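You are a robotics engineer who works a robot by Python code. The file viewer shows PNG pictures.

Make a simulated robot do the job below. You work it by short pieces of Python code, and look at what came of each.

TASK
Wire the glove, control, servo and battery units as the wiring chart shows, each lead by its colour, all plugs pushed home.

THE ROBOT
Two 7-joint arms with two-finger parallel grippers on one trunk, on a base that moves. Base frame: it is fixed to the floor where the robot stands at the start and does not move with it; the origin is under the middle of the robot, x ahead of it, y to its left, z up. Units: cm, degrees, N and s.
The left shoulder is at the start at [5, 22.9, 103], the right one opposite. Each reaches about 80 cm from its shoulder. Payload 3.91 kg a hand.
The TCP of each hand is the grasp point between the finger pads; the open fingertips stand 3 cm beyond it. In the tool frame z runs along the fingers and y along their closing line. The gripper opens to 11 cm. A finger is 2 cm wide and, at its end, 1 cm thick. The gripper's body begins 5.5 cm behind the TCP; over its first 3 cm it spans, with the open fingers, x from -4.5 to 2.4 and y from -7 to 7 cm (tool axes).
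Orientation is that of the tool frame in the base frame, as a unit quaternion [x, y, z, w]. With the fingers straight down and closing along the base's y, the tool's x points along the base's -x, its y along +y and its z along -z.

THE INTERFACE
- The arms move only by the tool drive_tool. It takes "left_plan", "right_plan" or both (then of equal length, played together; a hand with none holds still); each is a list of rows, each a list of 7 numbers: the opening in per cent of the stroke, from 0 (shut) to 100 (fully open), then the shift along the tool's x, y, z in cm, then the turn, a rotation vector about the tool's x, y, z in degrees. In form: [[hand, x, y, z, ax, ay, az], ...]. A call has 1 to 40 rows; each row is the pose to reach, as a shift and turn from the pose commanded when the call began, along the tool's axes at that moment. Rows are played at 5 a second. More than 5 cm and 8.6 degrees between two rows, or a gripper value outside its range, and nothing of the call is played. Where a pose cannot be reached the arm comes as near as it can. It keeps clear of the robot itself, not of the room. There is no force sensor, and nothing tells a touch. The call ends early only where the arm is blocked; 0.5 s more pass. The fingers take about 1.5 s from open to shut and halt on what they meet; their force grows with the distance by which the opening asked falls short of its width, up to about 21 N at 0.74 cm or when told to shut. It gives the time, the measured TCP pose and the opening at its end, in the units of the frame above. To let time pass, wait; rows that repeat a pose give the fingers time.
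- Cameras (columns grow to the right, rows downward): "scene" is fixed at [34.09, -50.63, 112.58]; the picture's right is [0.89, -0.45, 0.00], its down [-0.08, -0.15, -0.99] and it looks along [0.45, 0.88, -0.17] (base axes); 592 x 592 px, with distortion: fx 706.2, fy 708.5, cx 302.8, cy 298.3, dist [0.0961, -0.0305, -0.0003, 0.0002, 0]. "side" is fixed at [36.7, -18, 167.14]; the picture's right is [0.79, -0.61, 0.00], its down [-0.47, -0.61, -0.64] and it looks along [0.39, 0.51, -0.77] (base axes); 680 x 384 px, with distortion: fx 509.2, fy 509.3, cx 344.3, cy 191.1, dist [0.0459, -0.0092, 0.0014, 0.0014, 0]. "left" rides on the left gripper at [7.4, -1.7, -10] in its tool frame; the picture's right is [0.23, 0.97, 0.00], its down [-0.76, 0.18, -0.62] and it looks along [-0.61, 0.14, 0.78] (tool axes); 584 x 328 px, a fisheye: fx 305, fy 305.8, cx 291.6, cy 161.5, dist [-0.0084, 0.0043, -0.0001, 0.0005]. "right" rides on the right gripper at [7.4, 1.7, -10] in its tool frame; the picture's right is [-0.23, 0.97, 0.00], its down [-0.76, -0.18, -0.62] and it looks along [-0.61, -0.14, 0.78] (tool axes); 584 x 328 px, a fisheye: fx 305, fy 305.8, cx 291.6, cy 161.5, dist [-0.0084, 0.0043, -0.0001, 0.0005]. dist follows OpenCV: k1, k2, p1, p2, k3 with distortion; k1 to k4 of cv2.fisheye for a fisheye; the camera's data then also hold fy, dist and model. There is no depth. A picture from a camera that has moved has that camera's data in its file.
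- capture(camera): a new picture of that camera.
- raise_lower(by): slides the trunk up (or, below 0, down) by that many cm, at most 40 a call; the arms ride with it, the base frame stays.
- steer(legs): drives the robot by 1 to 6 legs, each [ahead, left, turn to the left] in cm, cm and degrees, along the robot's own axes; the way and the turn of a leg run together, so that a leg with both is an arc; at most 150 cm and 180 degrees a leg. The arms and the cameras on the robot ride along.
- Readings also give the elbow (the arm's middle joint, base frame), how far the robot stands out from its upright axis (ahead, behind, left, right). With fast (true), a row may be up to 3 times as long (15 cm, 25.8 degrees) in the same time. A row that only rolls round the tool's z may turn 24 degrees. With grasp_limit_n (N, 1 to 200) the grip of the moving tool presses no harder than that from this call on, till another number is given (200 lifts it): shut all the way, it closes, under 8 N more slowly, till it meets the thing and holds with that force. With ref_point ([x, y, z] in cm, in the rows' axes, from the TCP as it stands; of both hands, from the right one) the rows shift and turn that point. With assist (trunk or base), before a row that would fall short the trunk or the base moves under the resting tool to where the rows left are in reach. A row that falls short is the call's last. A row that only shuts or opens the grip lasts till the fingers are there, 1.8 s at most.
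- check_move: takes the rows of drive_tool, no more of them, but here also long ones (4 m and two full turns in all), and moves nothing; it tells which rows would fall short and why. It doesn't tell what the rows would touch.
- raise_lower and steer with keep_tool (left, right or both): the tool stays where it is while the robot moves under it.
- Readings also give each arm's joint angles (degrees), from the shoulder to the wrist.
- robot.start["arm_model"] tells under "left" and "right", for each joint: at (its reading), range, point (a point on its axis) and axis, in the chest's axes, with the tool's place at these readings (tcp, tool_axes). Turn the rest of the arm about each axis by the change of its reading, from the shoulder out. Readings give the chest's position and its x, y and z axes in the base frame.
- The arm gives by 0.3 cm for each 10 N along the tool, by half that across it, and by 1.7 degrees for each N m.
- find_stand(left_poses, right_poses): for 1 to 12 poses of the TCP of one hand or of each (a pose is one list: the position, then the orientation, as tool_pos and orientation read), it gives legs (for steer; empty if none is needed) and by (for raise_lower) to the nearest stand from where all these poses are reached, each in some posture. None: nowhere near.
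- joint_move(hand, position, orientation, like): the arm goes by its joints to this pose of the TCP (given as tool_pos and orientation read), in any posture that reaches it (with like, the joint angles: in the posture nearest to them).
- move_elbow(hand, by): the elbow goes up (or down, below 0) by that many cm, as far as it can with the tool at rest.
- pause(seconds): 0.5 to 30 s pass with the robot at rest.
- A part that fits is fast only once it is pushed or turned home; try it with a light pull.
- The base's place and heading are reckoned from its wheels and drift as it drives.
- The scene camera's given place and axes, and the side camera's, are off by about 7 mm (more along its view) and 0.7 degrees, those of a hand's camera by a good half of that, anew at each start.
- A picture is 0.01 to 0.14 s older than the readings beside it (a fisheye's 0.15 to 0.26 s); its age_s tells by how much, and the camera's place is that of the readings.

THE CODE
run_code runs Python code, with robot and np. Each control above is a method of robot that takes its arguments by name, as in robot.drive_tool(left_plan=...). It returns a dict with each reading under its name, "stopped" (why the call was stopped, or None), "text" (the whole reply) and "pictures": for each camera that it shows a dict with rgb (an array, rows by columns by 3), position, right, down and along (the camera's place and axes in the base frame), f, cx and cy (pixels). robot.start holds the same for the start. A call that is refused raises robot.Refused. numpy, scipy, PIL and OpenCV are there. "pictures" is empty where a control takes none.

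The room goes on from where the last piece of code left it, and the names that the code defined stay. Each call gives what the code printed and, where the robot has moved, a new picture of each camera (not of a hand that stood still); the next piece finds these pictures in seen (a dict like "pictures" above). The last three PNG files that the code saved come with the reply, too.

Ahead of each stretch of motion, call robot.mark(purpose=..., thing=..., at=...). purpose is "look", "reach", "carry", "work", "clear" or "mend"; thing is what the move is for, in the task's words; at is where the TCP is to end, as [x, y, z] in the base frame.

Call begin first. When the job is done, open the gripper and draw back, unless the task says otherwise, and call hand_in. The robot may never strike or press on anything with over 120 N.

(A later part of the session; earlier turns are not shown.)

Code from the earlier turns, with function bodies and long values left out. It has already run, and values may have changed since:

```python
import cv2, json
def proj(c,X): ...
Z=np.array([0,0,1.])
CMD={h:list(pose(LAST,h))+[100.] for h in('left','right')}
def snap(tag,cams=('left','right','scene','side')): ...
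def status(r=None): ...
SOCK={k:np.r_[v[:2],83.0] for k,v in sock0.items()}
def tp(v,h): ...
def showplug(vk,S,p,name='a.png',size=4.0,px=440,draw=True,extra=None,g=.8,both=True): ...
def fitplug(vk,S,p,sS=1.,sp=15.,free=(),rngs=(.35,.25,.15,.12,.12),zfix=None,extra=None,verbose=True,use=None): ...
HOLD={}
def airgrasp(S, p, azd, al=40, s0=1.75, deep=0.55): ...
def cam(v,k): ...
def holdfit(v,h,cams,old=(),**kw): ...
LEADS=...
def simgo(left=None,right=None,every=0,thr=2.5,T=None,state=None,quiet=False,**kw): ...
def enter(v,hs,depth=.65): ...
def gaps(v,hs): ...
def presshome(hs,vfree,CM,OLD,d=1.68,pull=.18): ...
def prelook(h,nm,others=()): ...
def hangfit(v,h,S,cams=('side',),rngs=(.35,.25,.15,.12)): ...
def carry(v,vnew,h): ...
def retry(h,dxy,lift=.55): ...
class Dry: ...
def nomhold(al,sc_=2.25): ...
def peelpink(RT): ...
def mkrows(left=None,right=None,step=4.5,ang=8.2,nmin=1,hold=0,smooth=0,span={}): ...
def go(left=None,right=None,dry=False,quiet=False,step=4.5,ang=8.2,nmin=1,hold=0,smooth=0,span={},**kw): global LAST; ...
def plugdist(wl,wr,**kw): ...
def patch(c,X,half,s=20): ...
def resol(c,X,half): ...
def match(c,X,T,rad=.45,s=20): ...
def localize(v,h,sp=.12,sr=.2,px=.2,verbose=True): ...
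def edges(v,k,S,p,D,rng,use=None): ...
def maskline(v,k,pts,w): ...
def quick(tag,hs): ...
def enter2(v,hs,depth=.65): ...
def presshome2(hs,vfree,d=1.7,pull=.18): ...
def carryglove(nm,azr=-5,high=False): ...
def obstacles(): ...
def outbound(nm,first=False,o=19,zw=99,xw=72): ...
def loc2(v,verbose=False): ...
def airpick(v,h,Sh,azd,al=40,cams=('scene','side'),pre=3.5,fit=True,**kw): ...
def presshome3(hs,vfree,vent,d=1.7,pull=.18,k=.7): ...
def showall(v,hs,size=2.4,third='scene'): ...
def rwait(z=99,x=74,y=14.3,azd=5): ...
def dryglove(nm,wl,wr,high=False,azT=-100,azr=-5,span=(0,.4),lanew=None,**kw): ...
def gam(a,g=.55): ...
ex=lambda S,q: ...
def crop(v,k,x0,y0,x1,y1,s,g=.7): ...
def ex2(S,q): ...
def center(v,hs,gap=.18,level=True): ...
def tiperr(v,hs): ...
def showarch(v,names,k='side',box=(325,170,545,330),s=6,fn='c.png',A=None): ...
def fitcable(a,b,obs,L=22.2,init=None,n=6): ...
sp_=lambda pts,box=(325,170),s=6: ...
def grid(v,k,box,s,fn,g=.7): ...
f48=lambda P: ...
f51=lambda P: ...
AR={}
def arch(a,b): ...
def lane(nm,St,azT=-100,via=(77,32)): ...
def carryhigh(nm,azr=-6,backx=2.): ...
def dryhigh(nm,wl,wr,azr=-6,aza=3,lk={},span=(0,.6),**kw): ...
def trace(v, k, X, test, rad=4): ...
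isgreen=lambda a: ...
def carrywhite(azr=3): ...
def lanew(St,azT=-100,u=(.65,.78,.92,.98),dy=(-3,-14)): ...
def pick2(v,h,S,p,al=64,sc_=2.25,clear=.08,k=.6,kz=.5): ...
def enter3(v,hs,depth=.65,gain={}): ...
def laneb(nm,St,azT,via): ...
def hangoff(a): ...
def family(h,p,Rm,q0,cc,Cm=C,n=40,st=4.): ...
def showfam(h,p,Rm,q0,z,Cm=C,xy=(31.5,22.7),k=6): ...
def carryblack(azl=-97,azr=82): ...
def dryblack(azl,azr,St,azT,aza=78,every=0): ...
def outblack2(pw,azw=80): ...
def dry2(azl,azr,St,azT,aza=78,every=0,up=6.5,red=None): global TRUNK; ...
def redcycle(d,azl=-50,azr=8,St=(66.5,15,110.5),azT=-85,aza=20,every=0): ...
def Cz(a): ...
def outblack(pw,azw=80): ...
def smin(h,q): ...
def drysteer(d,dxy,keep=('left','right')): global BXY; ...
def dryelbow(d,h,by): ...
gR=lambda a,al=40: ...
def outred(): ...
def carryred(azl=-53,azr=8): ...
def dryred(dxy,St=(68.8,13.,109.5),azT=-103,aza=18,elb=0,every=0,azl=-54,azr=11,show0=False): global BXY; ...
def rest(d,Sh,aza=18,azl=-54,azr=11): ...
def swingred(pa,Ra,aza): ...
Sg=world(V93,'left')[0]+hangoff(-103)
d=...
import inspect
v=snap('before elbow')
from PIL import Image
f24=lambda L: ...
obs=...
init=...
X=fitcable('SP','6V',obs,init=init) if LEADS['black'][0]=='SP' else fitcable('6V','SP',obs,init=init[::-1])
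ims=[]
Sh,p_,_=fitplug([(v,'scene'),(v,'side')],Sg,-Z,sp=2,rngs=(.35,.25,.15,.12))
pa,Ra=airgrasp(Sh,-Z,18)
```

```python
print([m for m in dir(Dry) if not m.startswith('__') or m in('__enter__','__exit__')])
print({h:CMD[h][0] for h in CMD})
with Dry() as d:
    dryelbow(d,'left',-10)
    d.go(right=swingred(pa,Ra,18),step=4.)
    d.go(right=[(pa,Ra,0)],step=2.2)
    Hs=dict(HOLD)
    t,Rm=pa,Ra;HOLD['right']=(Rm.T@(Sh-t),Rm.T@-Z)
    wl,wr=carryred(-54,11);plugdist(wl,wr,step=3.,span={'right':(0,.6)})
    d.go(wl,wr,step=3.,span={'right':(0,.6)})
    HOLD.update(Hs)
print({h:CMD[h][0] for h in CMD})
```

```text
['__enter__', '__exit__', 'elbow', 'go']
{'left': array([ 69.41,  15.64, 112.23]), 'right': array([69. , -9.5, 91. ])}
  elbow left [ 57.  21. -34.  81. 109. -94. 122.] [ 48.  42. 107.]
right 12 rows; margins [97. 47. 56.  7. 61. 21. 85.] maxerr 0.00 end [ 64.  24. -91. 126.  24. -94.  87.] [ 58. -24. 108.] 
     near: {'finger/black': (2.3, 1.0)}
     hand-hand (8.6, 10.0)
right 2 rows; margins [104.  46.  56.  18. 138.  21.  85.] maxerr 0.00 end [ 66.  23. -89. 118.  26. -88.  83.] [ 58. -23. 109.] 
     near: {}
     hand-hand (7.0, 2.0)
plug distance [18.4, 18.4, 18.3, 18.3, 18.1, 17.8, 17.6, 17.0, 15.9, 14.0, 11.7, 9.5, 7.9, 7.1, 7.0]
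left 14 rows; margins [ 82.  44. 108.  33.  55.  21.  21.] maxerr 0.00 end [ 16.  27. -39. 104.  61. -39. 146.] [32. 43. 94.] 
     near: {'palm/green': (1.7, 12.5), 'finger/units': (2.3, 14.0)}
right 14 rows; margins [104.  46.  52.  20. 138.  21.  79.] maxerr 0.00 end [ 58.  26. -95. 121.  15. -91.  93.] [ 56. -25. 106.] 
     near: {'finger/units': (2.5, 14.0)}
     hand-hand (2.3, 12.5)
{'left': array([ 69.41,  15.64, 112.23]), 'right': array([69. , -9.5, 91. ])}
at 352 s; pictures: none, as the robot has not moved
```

```python
robot.mark(purpose='reach',thing='red lead, second plug',at=[round(float(x),1) for x in pa])
LAST=robot.move_elbow(hand='left',by=-10);print(LAST['stopped']);status()
w_=swingred(pa,Ra,18)
simgo(right=w_,step=4.)
go(right=w_,step=4.,hold=1)
v=snap('before red air pick');loc2(v,True)
Sh2,p_,_=fitplug([(v,'right'),(v,'side'),(v,'scene')],Sh,-Z,sp=2,rngs=(.35,.25,.15,.12))
showplug([(v,k) for k in('right','scene','side')],Sh2,p_,size=3.5)
```

```text
None
left tcp [ 69.22  15.71 112.21] err [-0.19  0.07 -0.02] rot [-0.18  0.26 -0.09] open 0.98 q [ 58  21 -35  81 110 -93 122] elb [ 48.  42. 107.]
right tcp [69.09 -9.91 90.98] err [ 0.09 -0.41 -0.02] rot [0.18 0.1  0.39] open 2.06 q [ 62  66 -83 104 104 -44 -50] elb [ 47. -42. 114.]
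t 353.1 chest [22.44, 5.37, 120.96] stopped None
right 12 rows; margins [97. 47. 56.  7. 61. 21. 85.] maxerr 0.00 end [ 64.  24. -91. 126.  24. -94.  87.] [ 58. -24. 108.] 
     near: {'finger/black': (2.3, 1.0)}
     hand-hand (8.6, 10.0)
left tcp [ 69.23  15.7  112.23] err [-0.18  0.06 -0.  ] rot [-0.19  0.17 -0.22] open 0.98 q [ 58  21 -35  81 110 -93 122] elb [ 48.  42. 107.]
right tcp [61.47  8.48 95.51] err [-0.28 -0.34  0.24] rot [0.16 0.   0.06] open 4.0 q [ 64  25 -90 127  24 -94  87] elb [ 58. -24. 108.]
t 356.1 chest [22.45, 5.36, 120.96] stopped None
left loc n 1 + 11 d [ 0.1   0.04 -0.1   0.05 -0.12 -0.03] med 0.03 act-cmd [-0.03  0.1  -0.03] [-0.17  0.02 -0.25]
right loc n 1 + 10 d [0.23 0.04 0.06 0.08 0.01 0.01] med 0.04 act-cmd [ 0.02 -0.27  0.37] [0.21 0.02 0.03]
S [67.22 10.55 91.36] p [-0.027, -0.01, -1.0] sd [0.02 0.01 0.01 0.36 0.51] n [52, 50, 41] med 0.19 {}
at 356 s; pictures: scene, right, side, a.png
```

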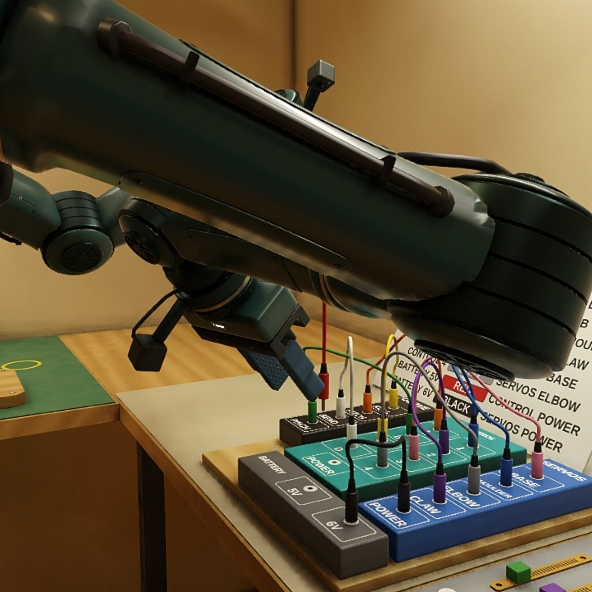

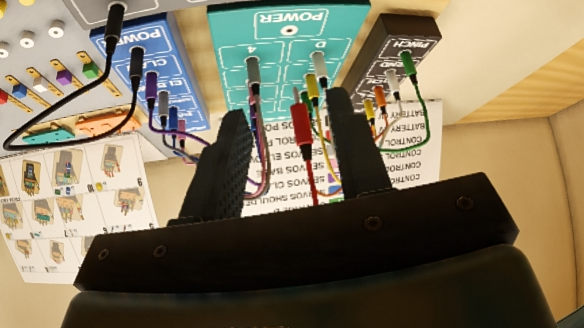

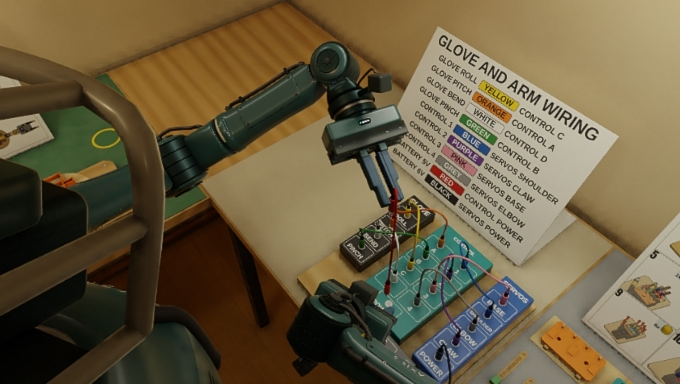

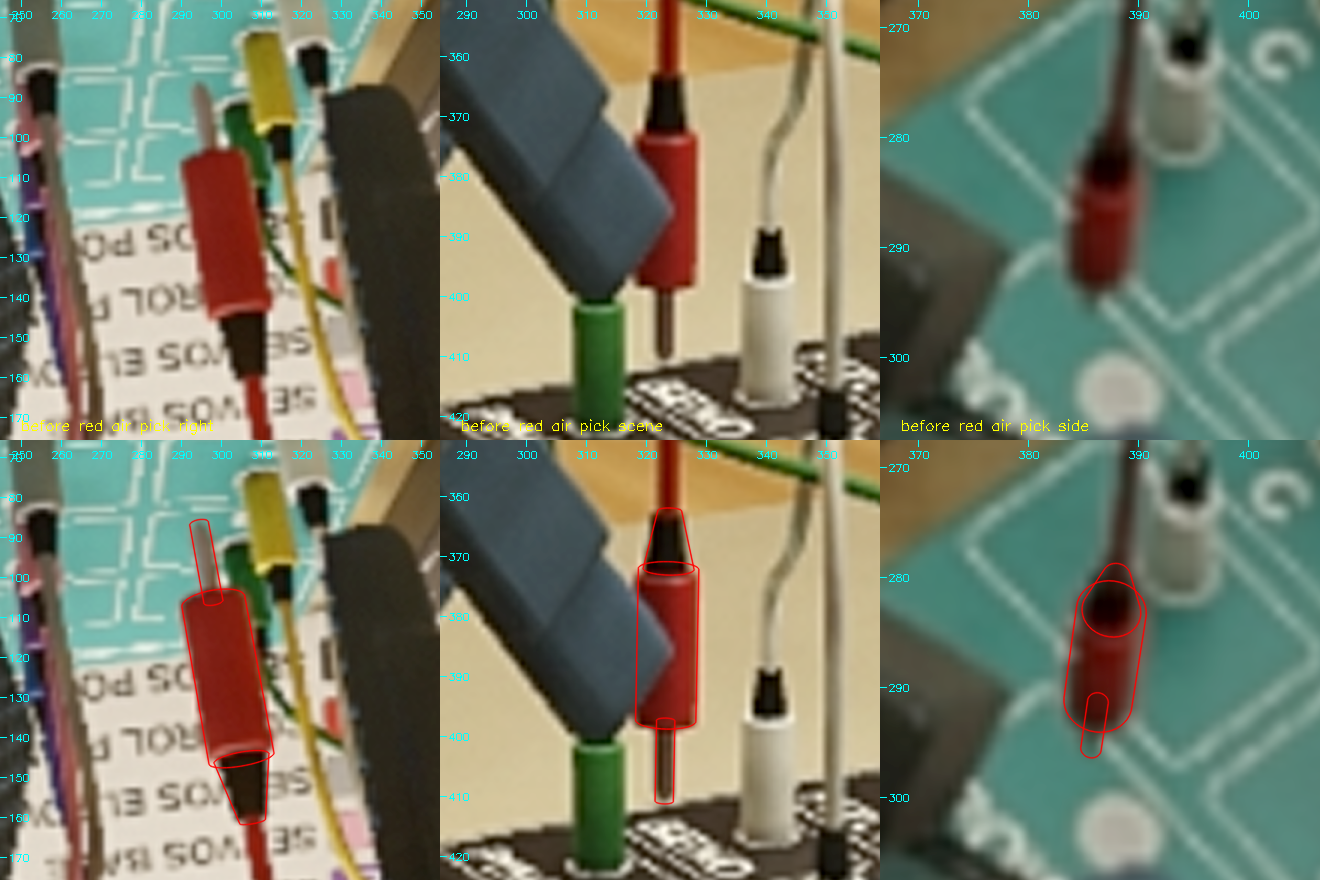

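```python
Sh=Sh2
v=airpick(v,'right',Sh,18,cams=('side',),pre=2.6);status();print(HOLD)
```

```text
right 2 rows; margins [105.  46.  57.  18. 138.  21.  85.] maxerr 0.00 end [ 65.  23. -89. 117.  26. -88.  83.] [ 58. -23. 109.] 
     near: {}
     hand-hand (7.2, 2.0)
open 1.01
left loc n 0 + 11 d [ 0.07  0.05 -0.02  0.07 -0.08  0.06] med 0.03 act-cmd [-0.06  0.11  0.05] [-0.15  0.06 -0.17]
right loc n 0 + 15 d [ 0.2   0.08  0.1   0.04  0.01 -0.02] med 0.03 act-cmd [ 0.29 -0.23 -0.05] [0.38 0.01 0.04]
expected (array([1.06, 0.  , 3.29]), array([0.64, 0.  , 0.77]))
S [67.07 10.47 91.41] p [-0.006, 0.0, -1.0] sd [0.09 0.02 0.05 0.44 1.06] n [23, 1] med 0.19 {}
right hold S [1.16 0.01 3.14] p [ 0.65 -0.    0.76] alpha 40.4
left tcp [ 69.22  15.71 112.23] err [-0.19  0.07 -0.  ] rot [-0.19  0.17 -0.22] open 0.98 q [ 58  21 -35  81 110 -93 122] elb [ 48.  42. 107.]
right tcp [65.78 10.   94.43] err [ 0.08 -0.34 -0.19] rot [ 0.5  -0.07  0.12] open 1.01 q [ 64  24 -88 118  26 -88  82] elb [ 58. -24. 108.]
t 357.9 chest [22.45, 5.37, 120.95] stopped None
{'right': (array([1.16, 0.01, 3.14]), array([ 0.65, -0.  ,  0.76])), 'left': (array([-1.28,  0.  ,  3.63]), array([-0.9 ,  0.  ,  0.44]))}
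at 358 s; pictures: scene, right, side, a.png
```

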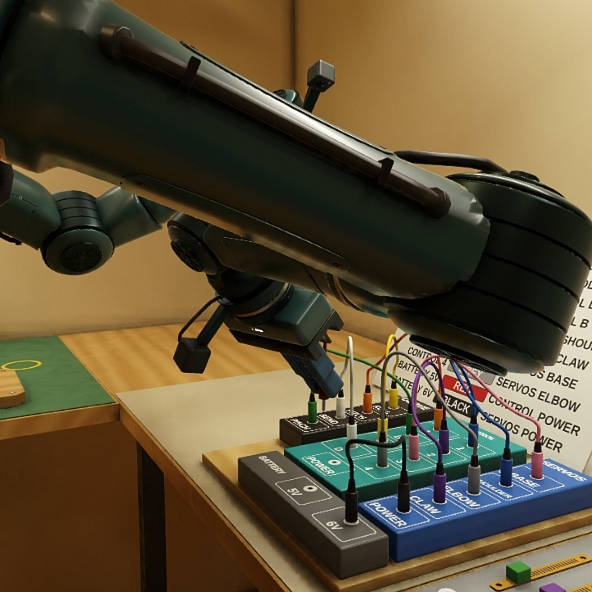

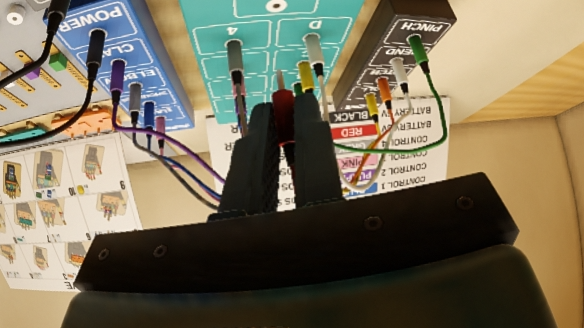

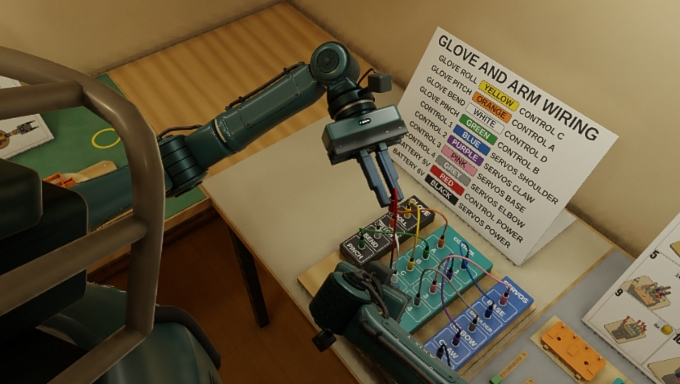

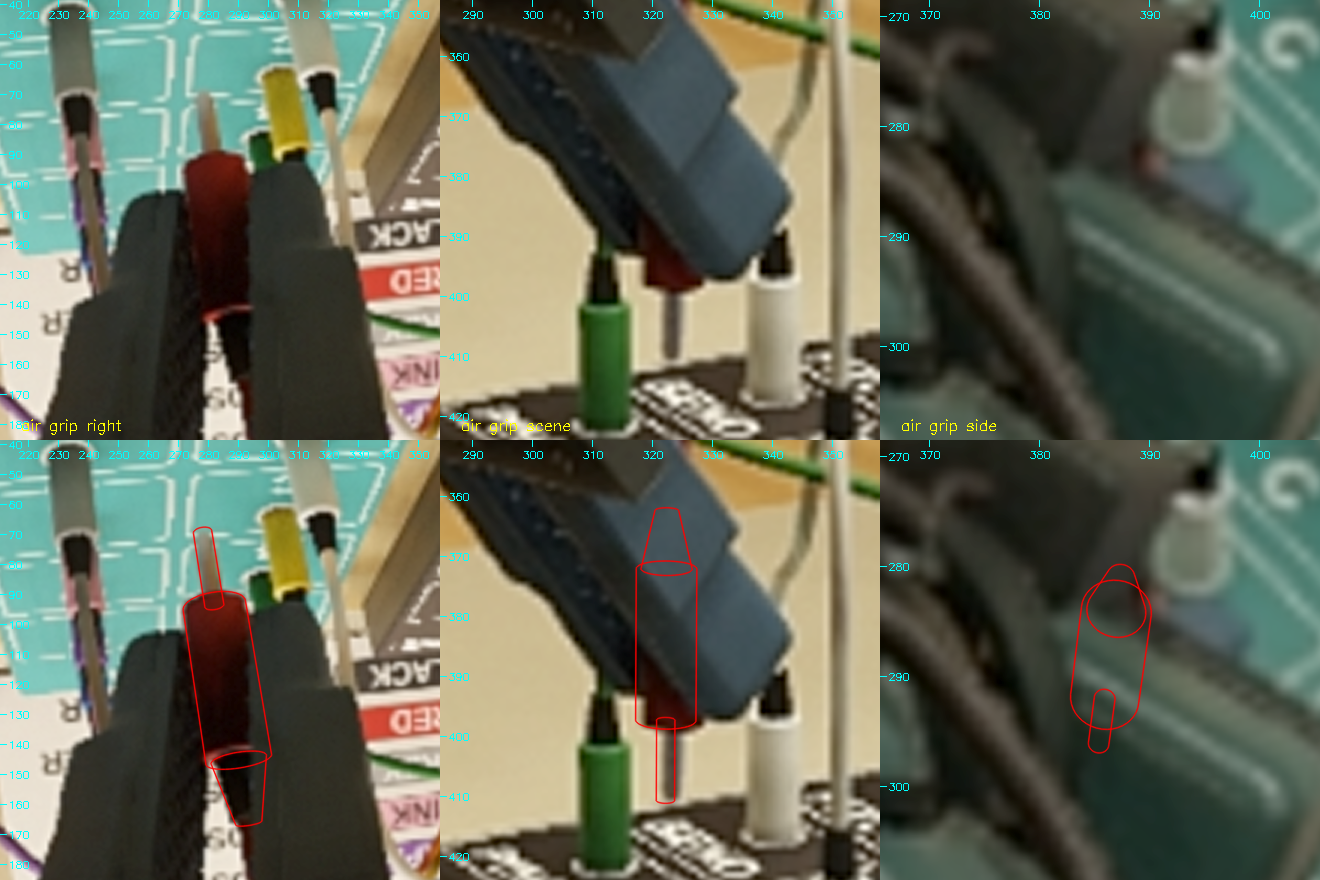

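```python
HOLD['right']=(np.array([1.06,0,3.29]),np.array([.643,0,.766]))
S,p=holdfit(v,'right',('right','scene'),sS=.1,sp=1.,rngs=(.15,.12,.1))
H0={h:HOLD[h] for h in HOLD};VA=v
hs={'left':'CP','right':'5V'}
wl,wr=carryred(-54,11)
plugdist(wl,wr,step=3.,span={'right':(0,.6)})
simgo(wl,wr,step=3.,span={'right':(0,.6)})
robot.mark(purpose='carry',thing='red lead to control POWER and battery 5V',at=[round(float(x),1) for x in wl[-1][0]])
go(wl,wr,step=3.,span={'right':(0,.6)},hold=2)
v=snap('red hover');loc2(v,True);print(tiperr(v,hs));showall(v,hs)
```

```text
S [67.2  10.5  91.35] p [-0.01, -0.002, -1.0] sd [0.02 0.01 0.02 0.42 0.75] n [22, 21] med 0.2 {}
right hold S [ 1.1  -0.01  3.27] p [ 0.65 -0.    0.76] alpha 40.7
plug distance [18.3, 18.3, 18.3, 18.3, 18.1, 17.8, 17.6, 17.0, 15.9, 14.0, 11.7, 9.5, 7.9, 7.1, 7.0]
left 14 rows; margins [ 83.  44. 107.  33.  54.  22.  20.] maxerr 0.00 end [ 17.  28. -40. 104.  62. -38. 147.] [32. 43. 95.] 
     near: {'palm/green': (1.7, 12.5), 'finger/units': (2.3, 14.0)}
right 14 rows; margins [106.  46.  52.  21. 139.  21.  79.] maxerr 0.00 end [ 57.  26. -95. 121.  14. -91.  93.] [ 56. -25. 105.] 
     near: {'finger/units': (2.1, 14.0)}
     hand-hand (2.1, 13.0)
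left tcp [67.   13.38 88.54] err [-0.34 -0.13  0.05] rot [-0.25  0.4  -0.51] open 0.98 q [ 16  28 -40 104  62 -40 147] elb [32. 43. 94.]
right tcp [62.48  6.13 88.88] err [ 0.04 -0.34 -0.08] rot [0.14 0.23 0.33] open 1.0 q [ 57  28 -95 121  14 -90  93] elb [ 56. -26. 105.]
t 361.2 chest [22.4, 5.4, 120.68] stopped None
left loc n 0 + 21 d [ 0.25  0.14 -0.05 -0.15  0.01 -0.05] med 0.06 act-cmd [-0.16  0.05  0.04] [-0.33  0.37 -0.5 ]
right loc n 1 + 6 d [ 0.15  0.13  0.08  0.1  -0.05  0.09] med 0.08 act-cmd [ 0.18 -0.22 -0.07] [0.29 0.28 0.44]
{'left': array([-0.21,  0.02,  0.45]), 'right': array([ 0.16, -0.19,  0.33])}
at 361 s; pictures: scene, right, left, side, a.png, b.png
```

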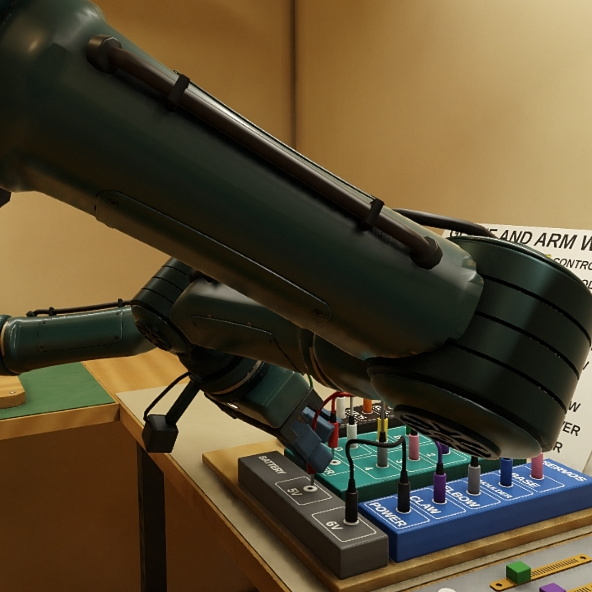

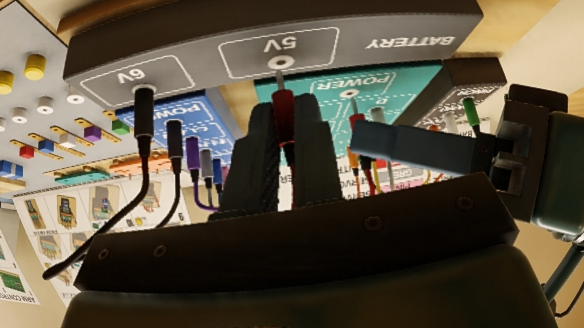

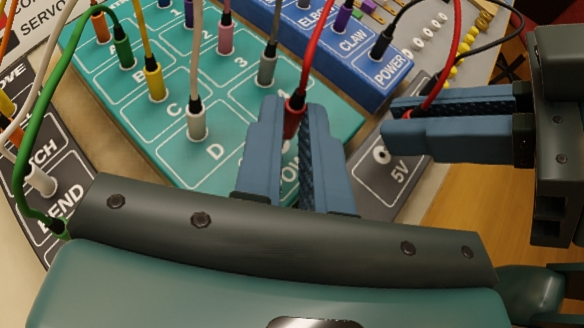

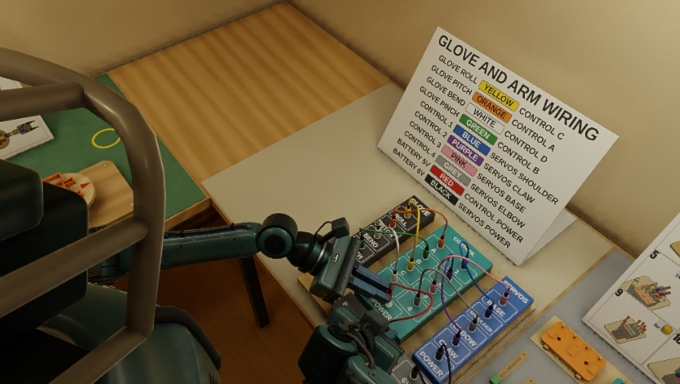

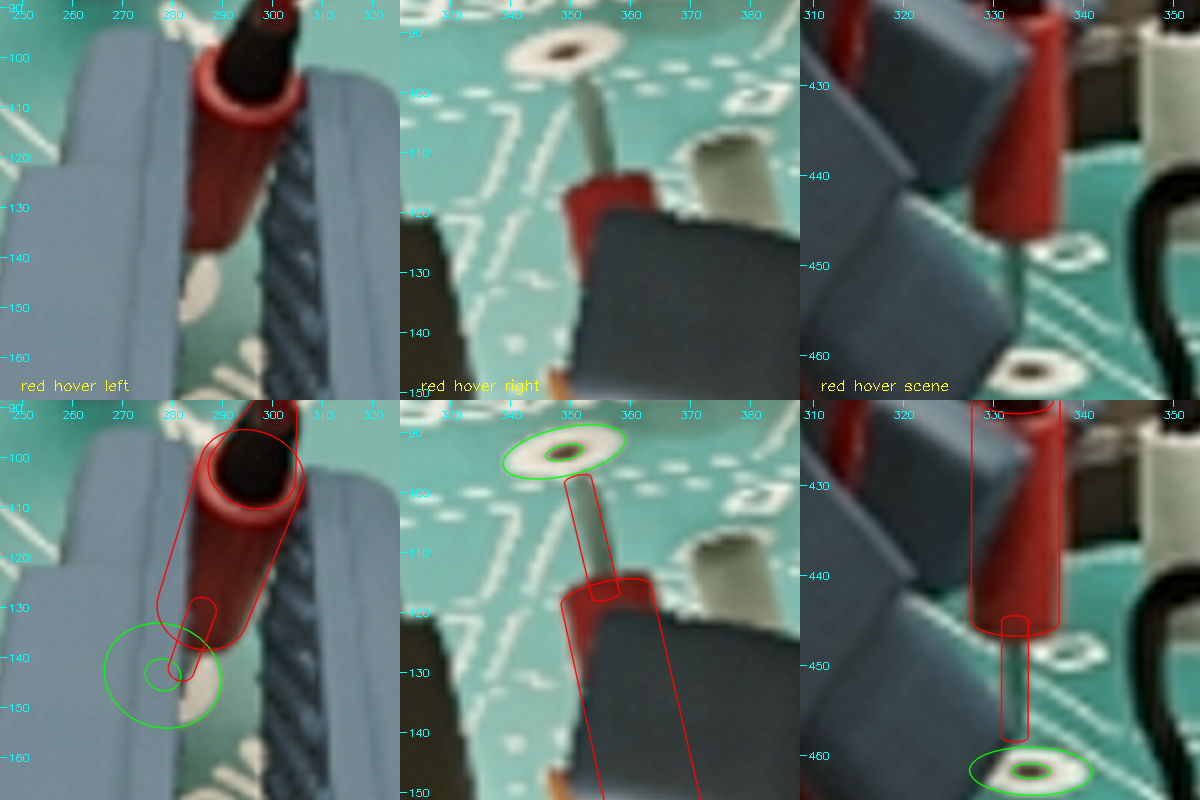

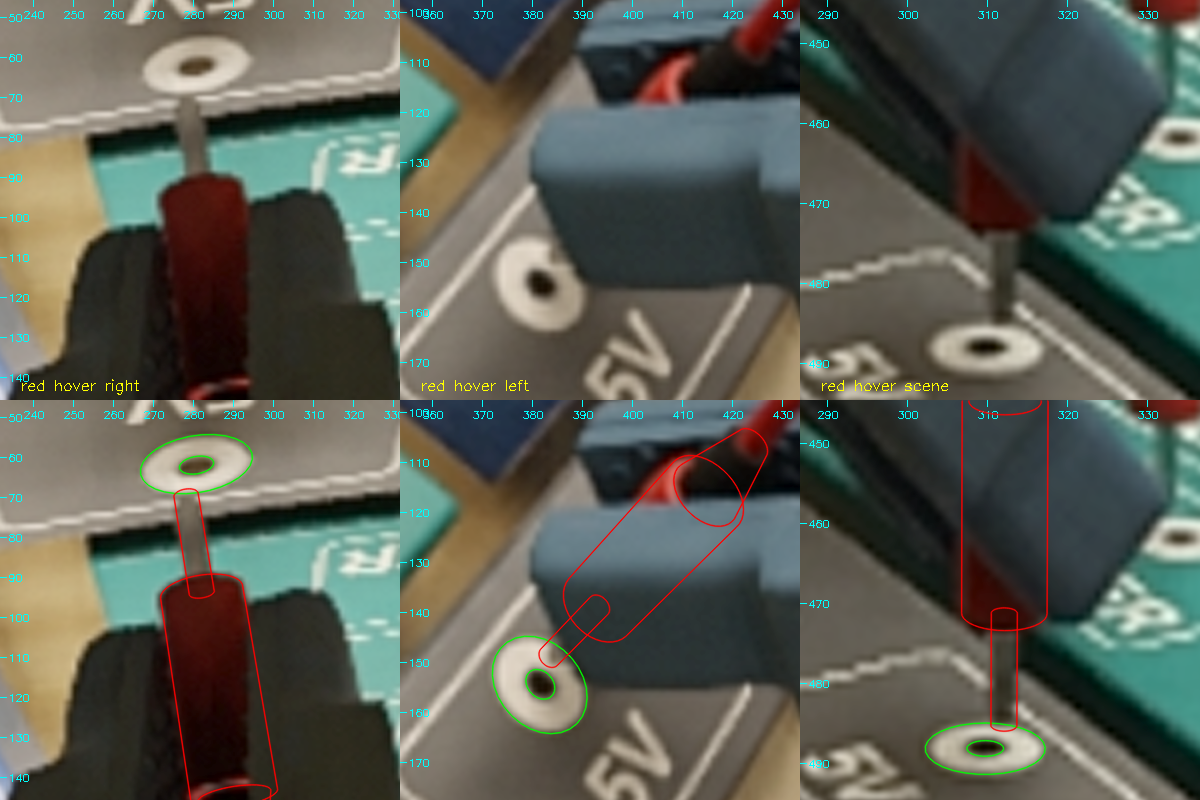

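```python
holdfit(v,'left',('left','right','scene'),sp=1.,sS=.15,rngs=(.15,.12,.1))
holdfit(v,'right',('right','scene'),sp=1.,sS=.1,rngs=(.15,.12,.1))
print(tiperr(v,hs))
robot.mark(purpose='work',thing='red lead plugs into control POWER and battery 5V',at=[round(float(x),1) for x in CMD['left'][0]-1.8*Z])
vc=center(v,hs,gap=.2);showall(vc,hs,2)
```

```text
S [68.73 11.37 85.74] p [-0.024, 0.022, -0.999] sd [0.01 0.01 0.01 0.33 0.34] n [16, 29, 35] med 0.24 {}
left hold S [-1.34 -0.01  3.63] p [-0.91 -0.    0.41] alpha 66.0
S [63.88  6.51 85.67] p [-0.014, 0.003, -1.0] sd [0.02 0.01 0.01 0.4  0.68] n [22, 20] med 0.24 {}
right hold S [ 1.11 -0.02  3.29] p [ 0.66 -0.    0.75] alpha 41.2
{'left': array([-0.24,  0.09,  0.39]), 'right': array([ 0.15, -0.19,  0.32])}
centred left CP tip-sock [-0.08  0.01  0.27] act-cmd [-0.22  0.03  0.14]
centred right 5V tip-sock [ 0.05 -0.12  0.19] act-cmd [ 0.22 -0.36 -0.09]
at 362 s; pictures: scene, side, a.png, b.png
```

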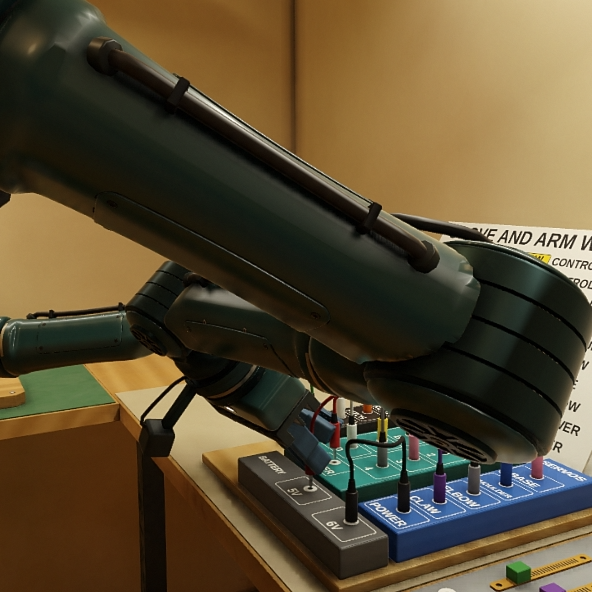

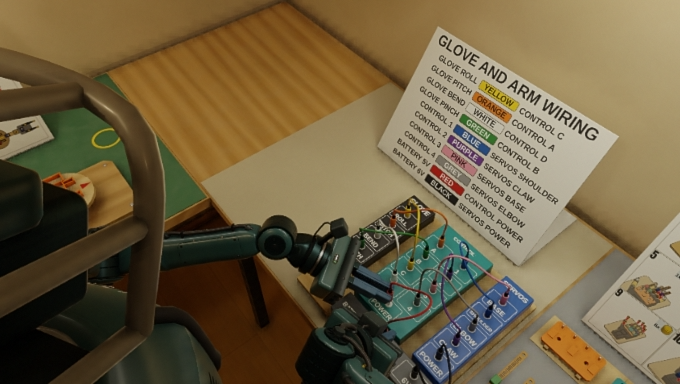

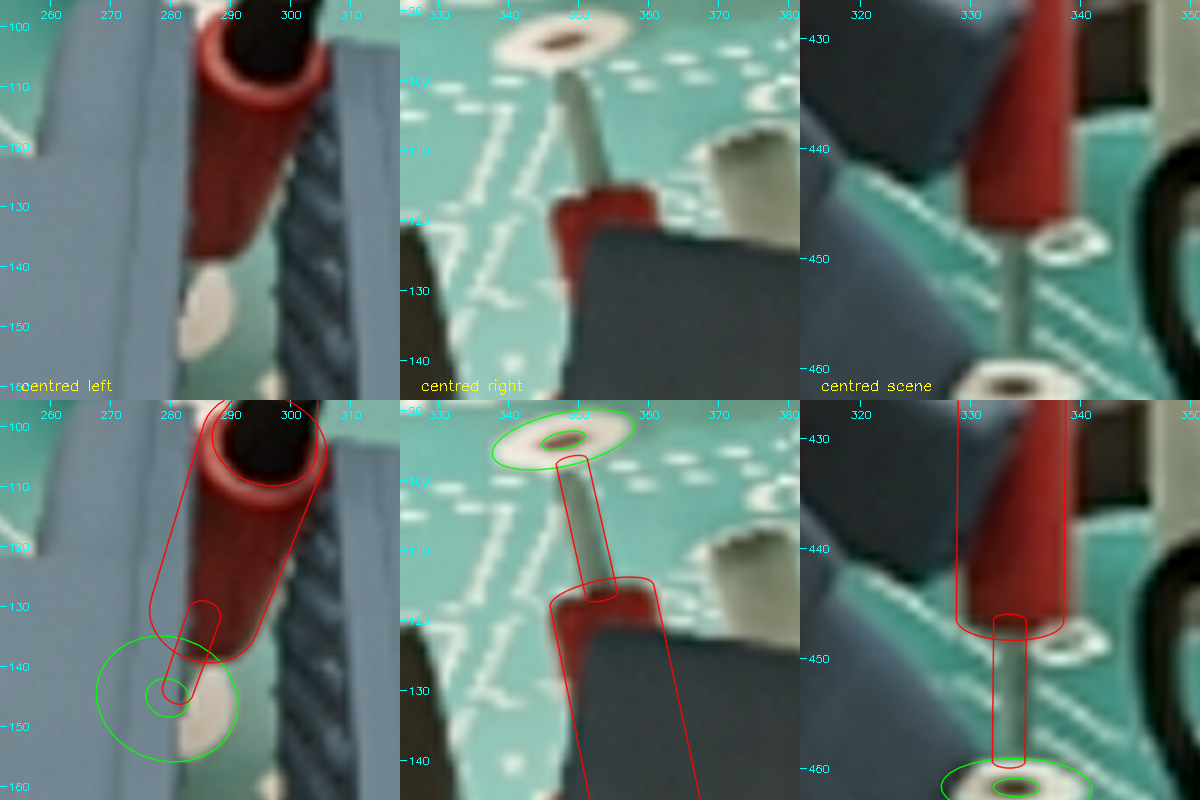

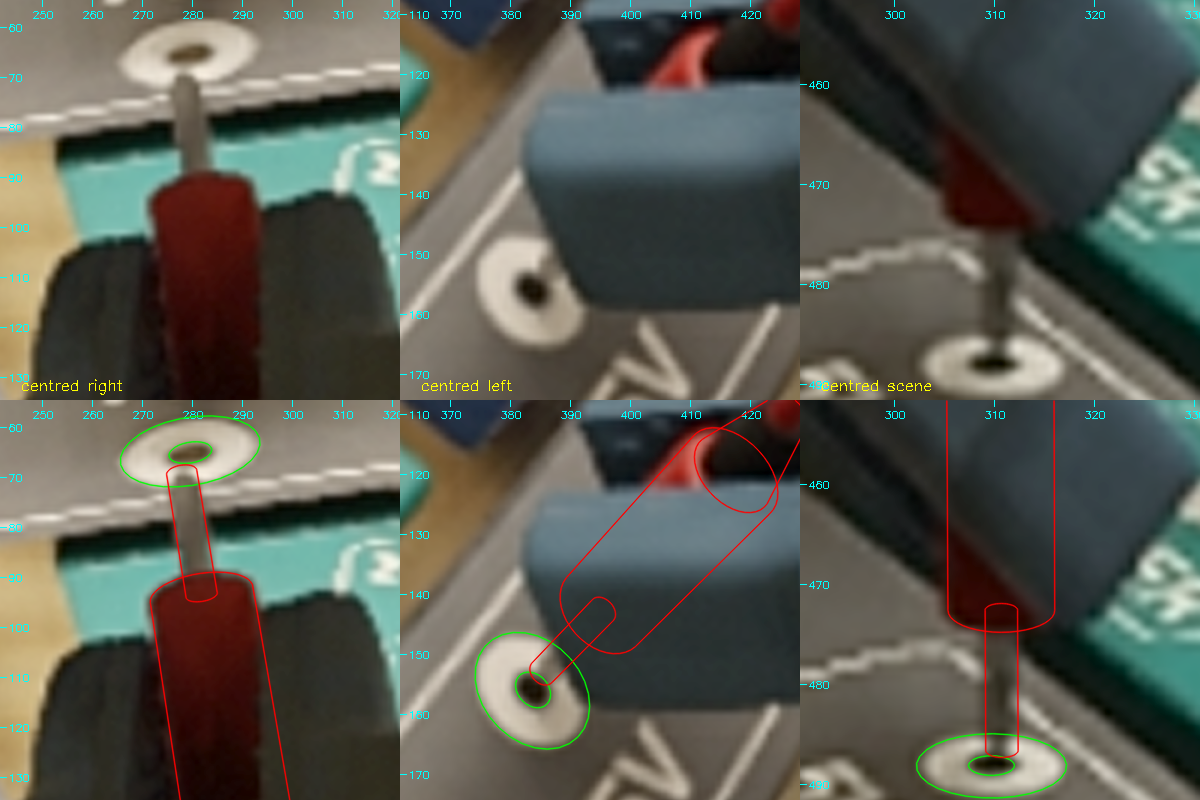

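```python
holdfit(vc,'left',('left','right','scene'),sp=.7,sS=.1,rngs=(.12,.1,.1))
holdfit(vc,'right',('right','scene'),sp=.7,sS=.1,rngs=(.12,.1,.1))
print(tiperr(vc,hs))
ve=enter3(vc,hs,gain={'right':1.15});showall(ve,hs,2)
```

```text
S [68.88 11.29 85.69] p [0.002, -0.005, -1.0] sd [0.01 0.01 0.01 0.3  0.34] n [16, 29, 42] med 0.24 {}
left hold S [-1.27 -0.01  3.63] p [-0.91 -0.    0.42] alpha 65.2
S [63.72  6.58 85.54] p [-0.008, 0.002, -1.0] sd [0.02 0.01 0.02 0.38 0.61] n [23, 19] med 0.24 {}
right hold S [ 1.14 -0.01  3.25] p [ 0.67 -0.    0.74] alpha 41.9
{'left': array([-0.06, -0.03,  0.34]), 'right': array([-0.01, -0.12,  0.19])}
entered left CP tip-sock [ 0.22 -0.04 -0.01] act-cmd [-0.06  0.04  0.72]
entered right 5V tip-sock [ 0.06  0.11 -0.13] act-cmd [ 0.25 -0.27  0.43]
at 363 s; pictures: scene, left, side, a.png, b.png
```

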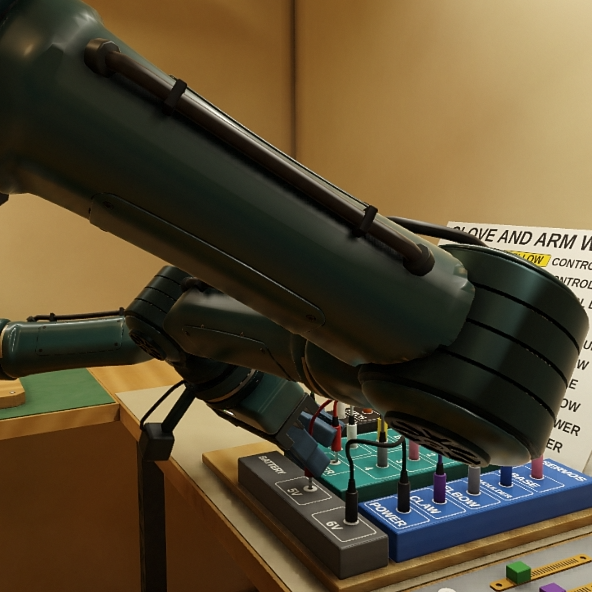

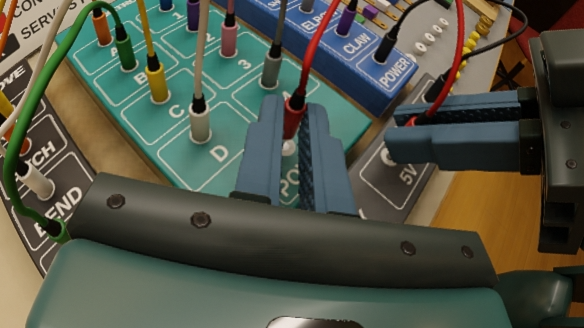

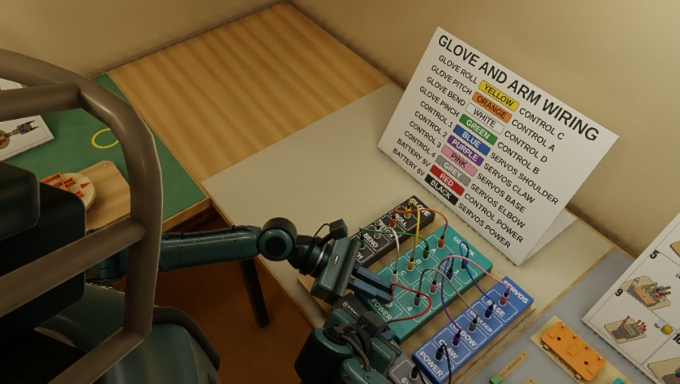

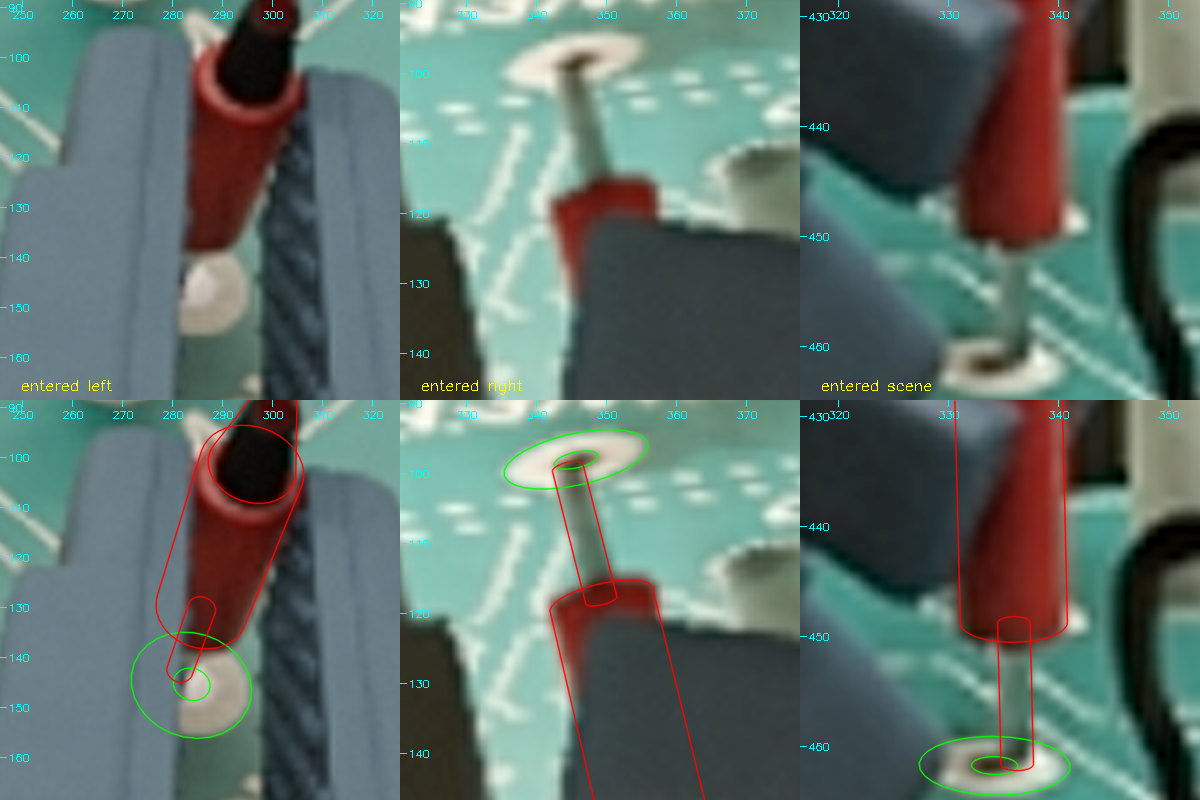

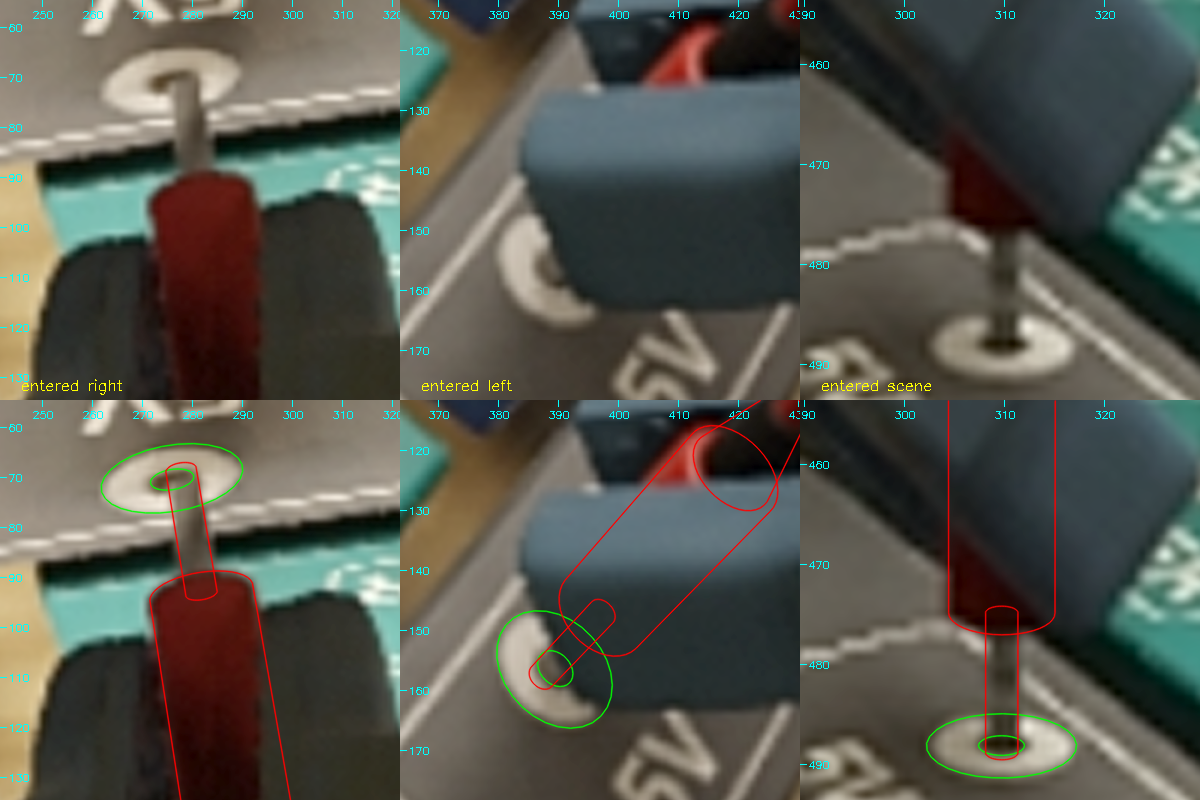

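```python
robot.mark(purpose='mend',thing='red lead pins off the socket rims',at=[round(float(x),1) for x in CMD['left'][0]+np.array([-.2,.04,0])])
W={}
for h,dxy,lift in(('left',(-.2,.04),.85),('right',(-.05,-.11),.7)):
    p=CMD[h][0];d=np.r_[dxy,0]
    W[h]=[(p+lift*Z+.6*d,None,None),(p+lift*.9*Z+d,None,None),(p+d,None,None)]
go(**W,step=.3,nmin=5,quiet=True)
ve=quick('entered2',hs);showall(ve,hs,2)
```

```text
entered2 left CP tip-sock [-0.02 -0.   -0.49] act-cmd [-0.08  0.03  0.26]
entered2 right 5V tip-sock [ 0.01 -0.02 -0.39] act-cmd [ 0.26 -0.27  0.16]
at 366 s; pictures: scene, left, side, a.png, b.png
```

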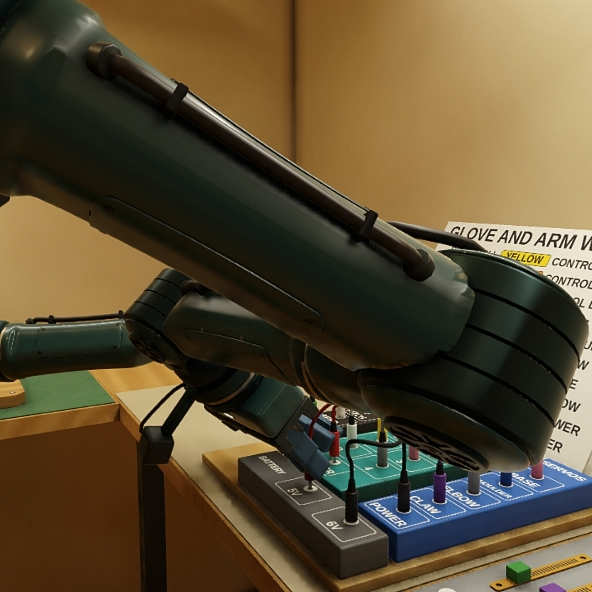

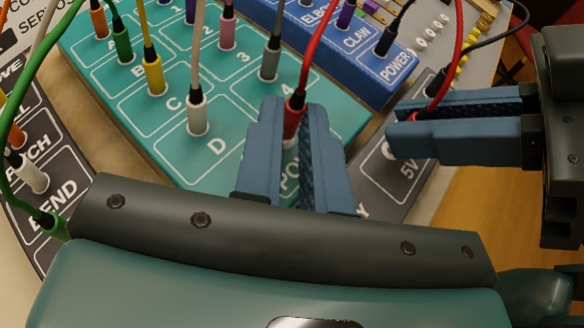

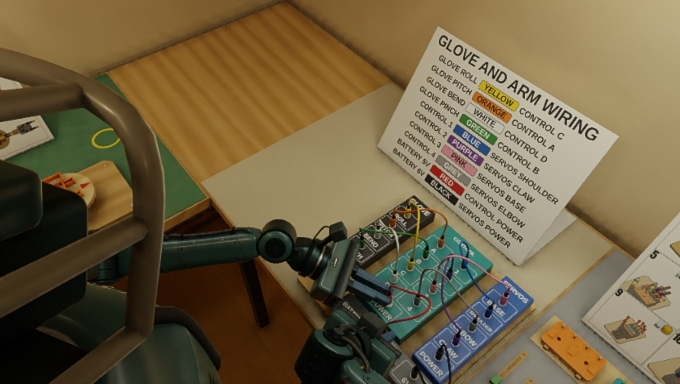

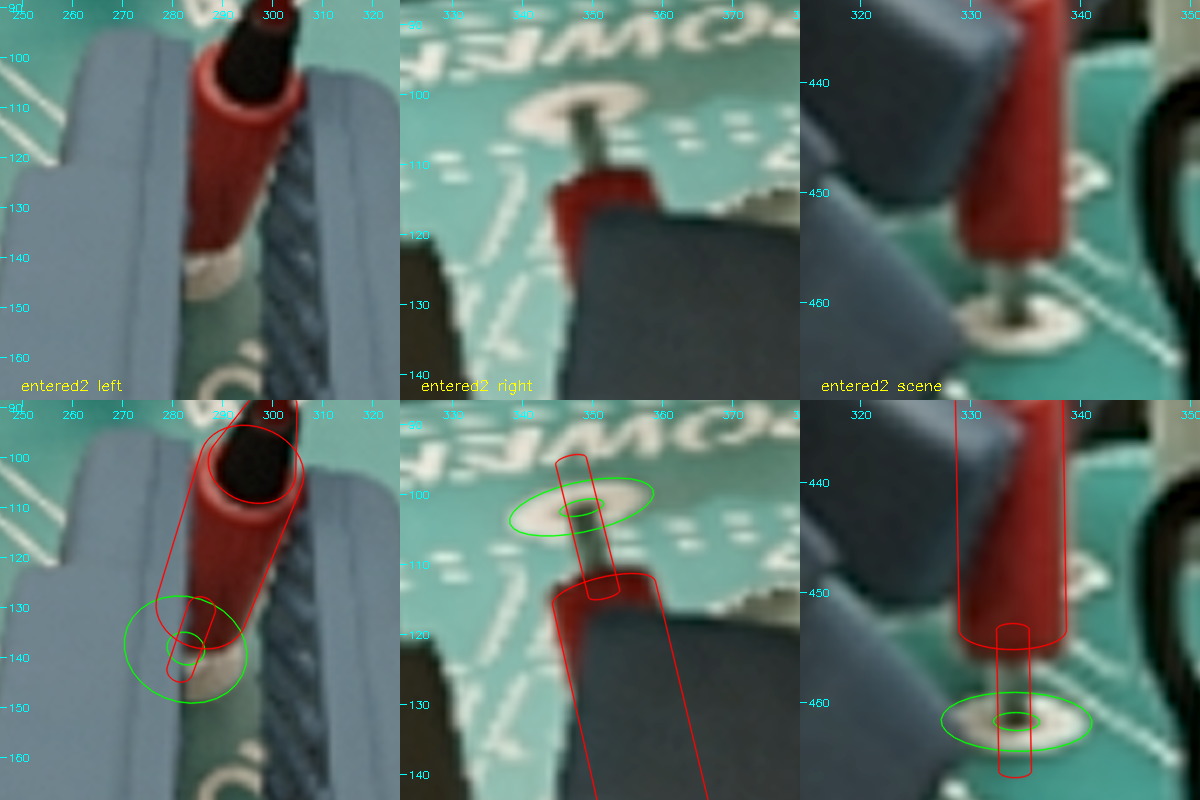

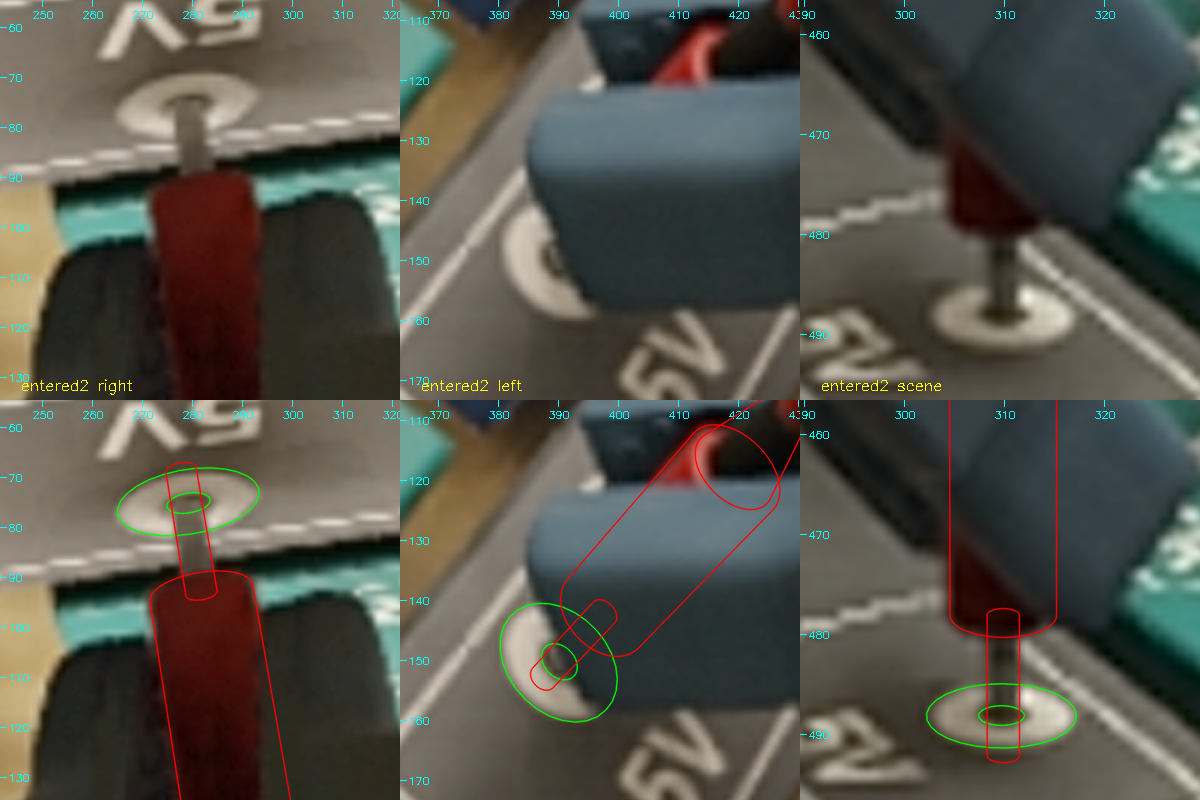

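```python
simgo([(CMD['left'][0]-1.7*Z,None,None)],[(CMD['right'][0]-1.7*Z,None,None)],step=.43,thr=3.5)
t,Rm=tp(ve,'left')
for nm in('PINCH','BEND','D'):
    for hgt in(0,2.6,3.6):
        print(nm,hgt,(Rm.T@(SOCK[nm]+hgt*Z-(t-1.*Z))).round(1))
G=AR['green'];print((Rm.T@(G-(t-1.*Z)).T).T.round(1)[::3])
Image.fromarray(np.hstack([crop(ve,'side',340,200,440,300,8),cv2.resize(crop(ve,'right',420,50,584,214,5),(800,800))])).save('a.png')
```

```text
left 6 rows; margins [ 81.  50. 106.  43.  96.  80.  31.] maxerr 0.00 end [ 15.  27. -41.  98.  68. -33. 137.] [31. 43. 94.] 
     near: {'finger/units': (-0.4, 5.5), 'palm/units': (0.6, 6.0), 'palm/green': (2.5, 0.0), 'finger/white': (2.9, 0.0)}
right 6 rows; margins [114.  48.  49.  25. 153.  25.  78.] maxerr 0.00 end [ 54.  25. -98. 117.  10. -88.  94.] [ 55. -25. 104.] 
     near: {'finger/units': (-0.3, 6.0), 'palm/black': (3.4, 5.5)}
     hand-hand (2.8, 0.0)
PINCH 0 [ -4.3 -10.2  -3.6]
PINCH 2.6 [ -2.  -10.2  -4.7]
PINCH 3.6 [ -1.  -10.2  -5.1]
BEND 0 [ -3.4 -13.5  -1.6]
BEND 2.6 [ -1.  -13.5  -2.6]
BEND 3.6 [ -0.1 -13.5  -3. ]
D 0 [-1.3 -5.   3.4]
D 2.6 [ 1.1 -5.   2.4]
D 3.6 [ 2. -5.  2.]
[[  3.9 -11.6   6.1]
 [  5.1 -11.4   4.9]
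 [  5.8 -11.1   3.3]
 [  6.2 -10.6   1.7]
 [  6.4  -9.9   0.1]
 [  6.4  -9.1  -1.5]
 [  6.3  -8.3  -3. ]
 [  6.1  -7.6  -4.6]
 [  5.7  -7.3  -6.4]
 [  4.7  -7.6  -7.3]
 [  3.3  -8.4  -7. ]
 [  1.9  -9.3  -6.6]
 [  0.5 -10.   -5.9]
 [ -1.  -10.2  -5.1]]
at 366 s; pictures: a.png
```

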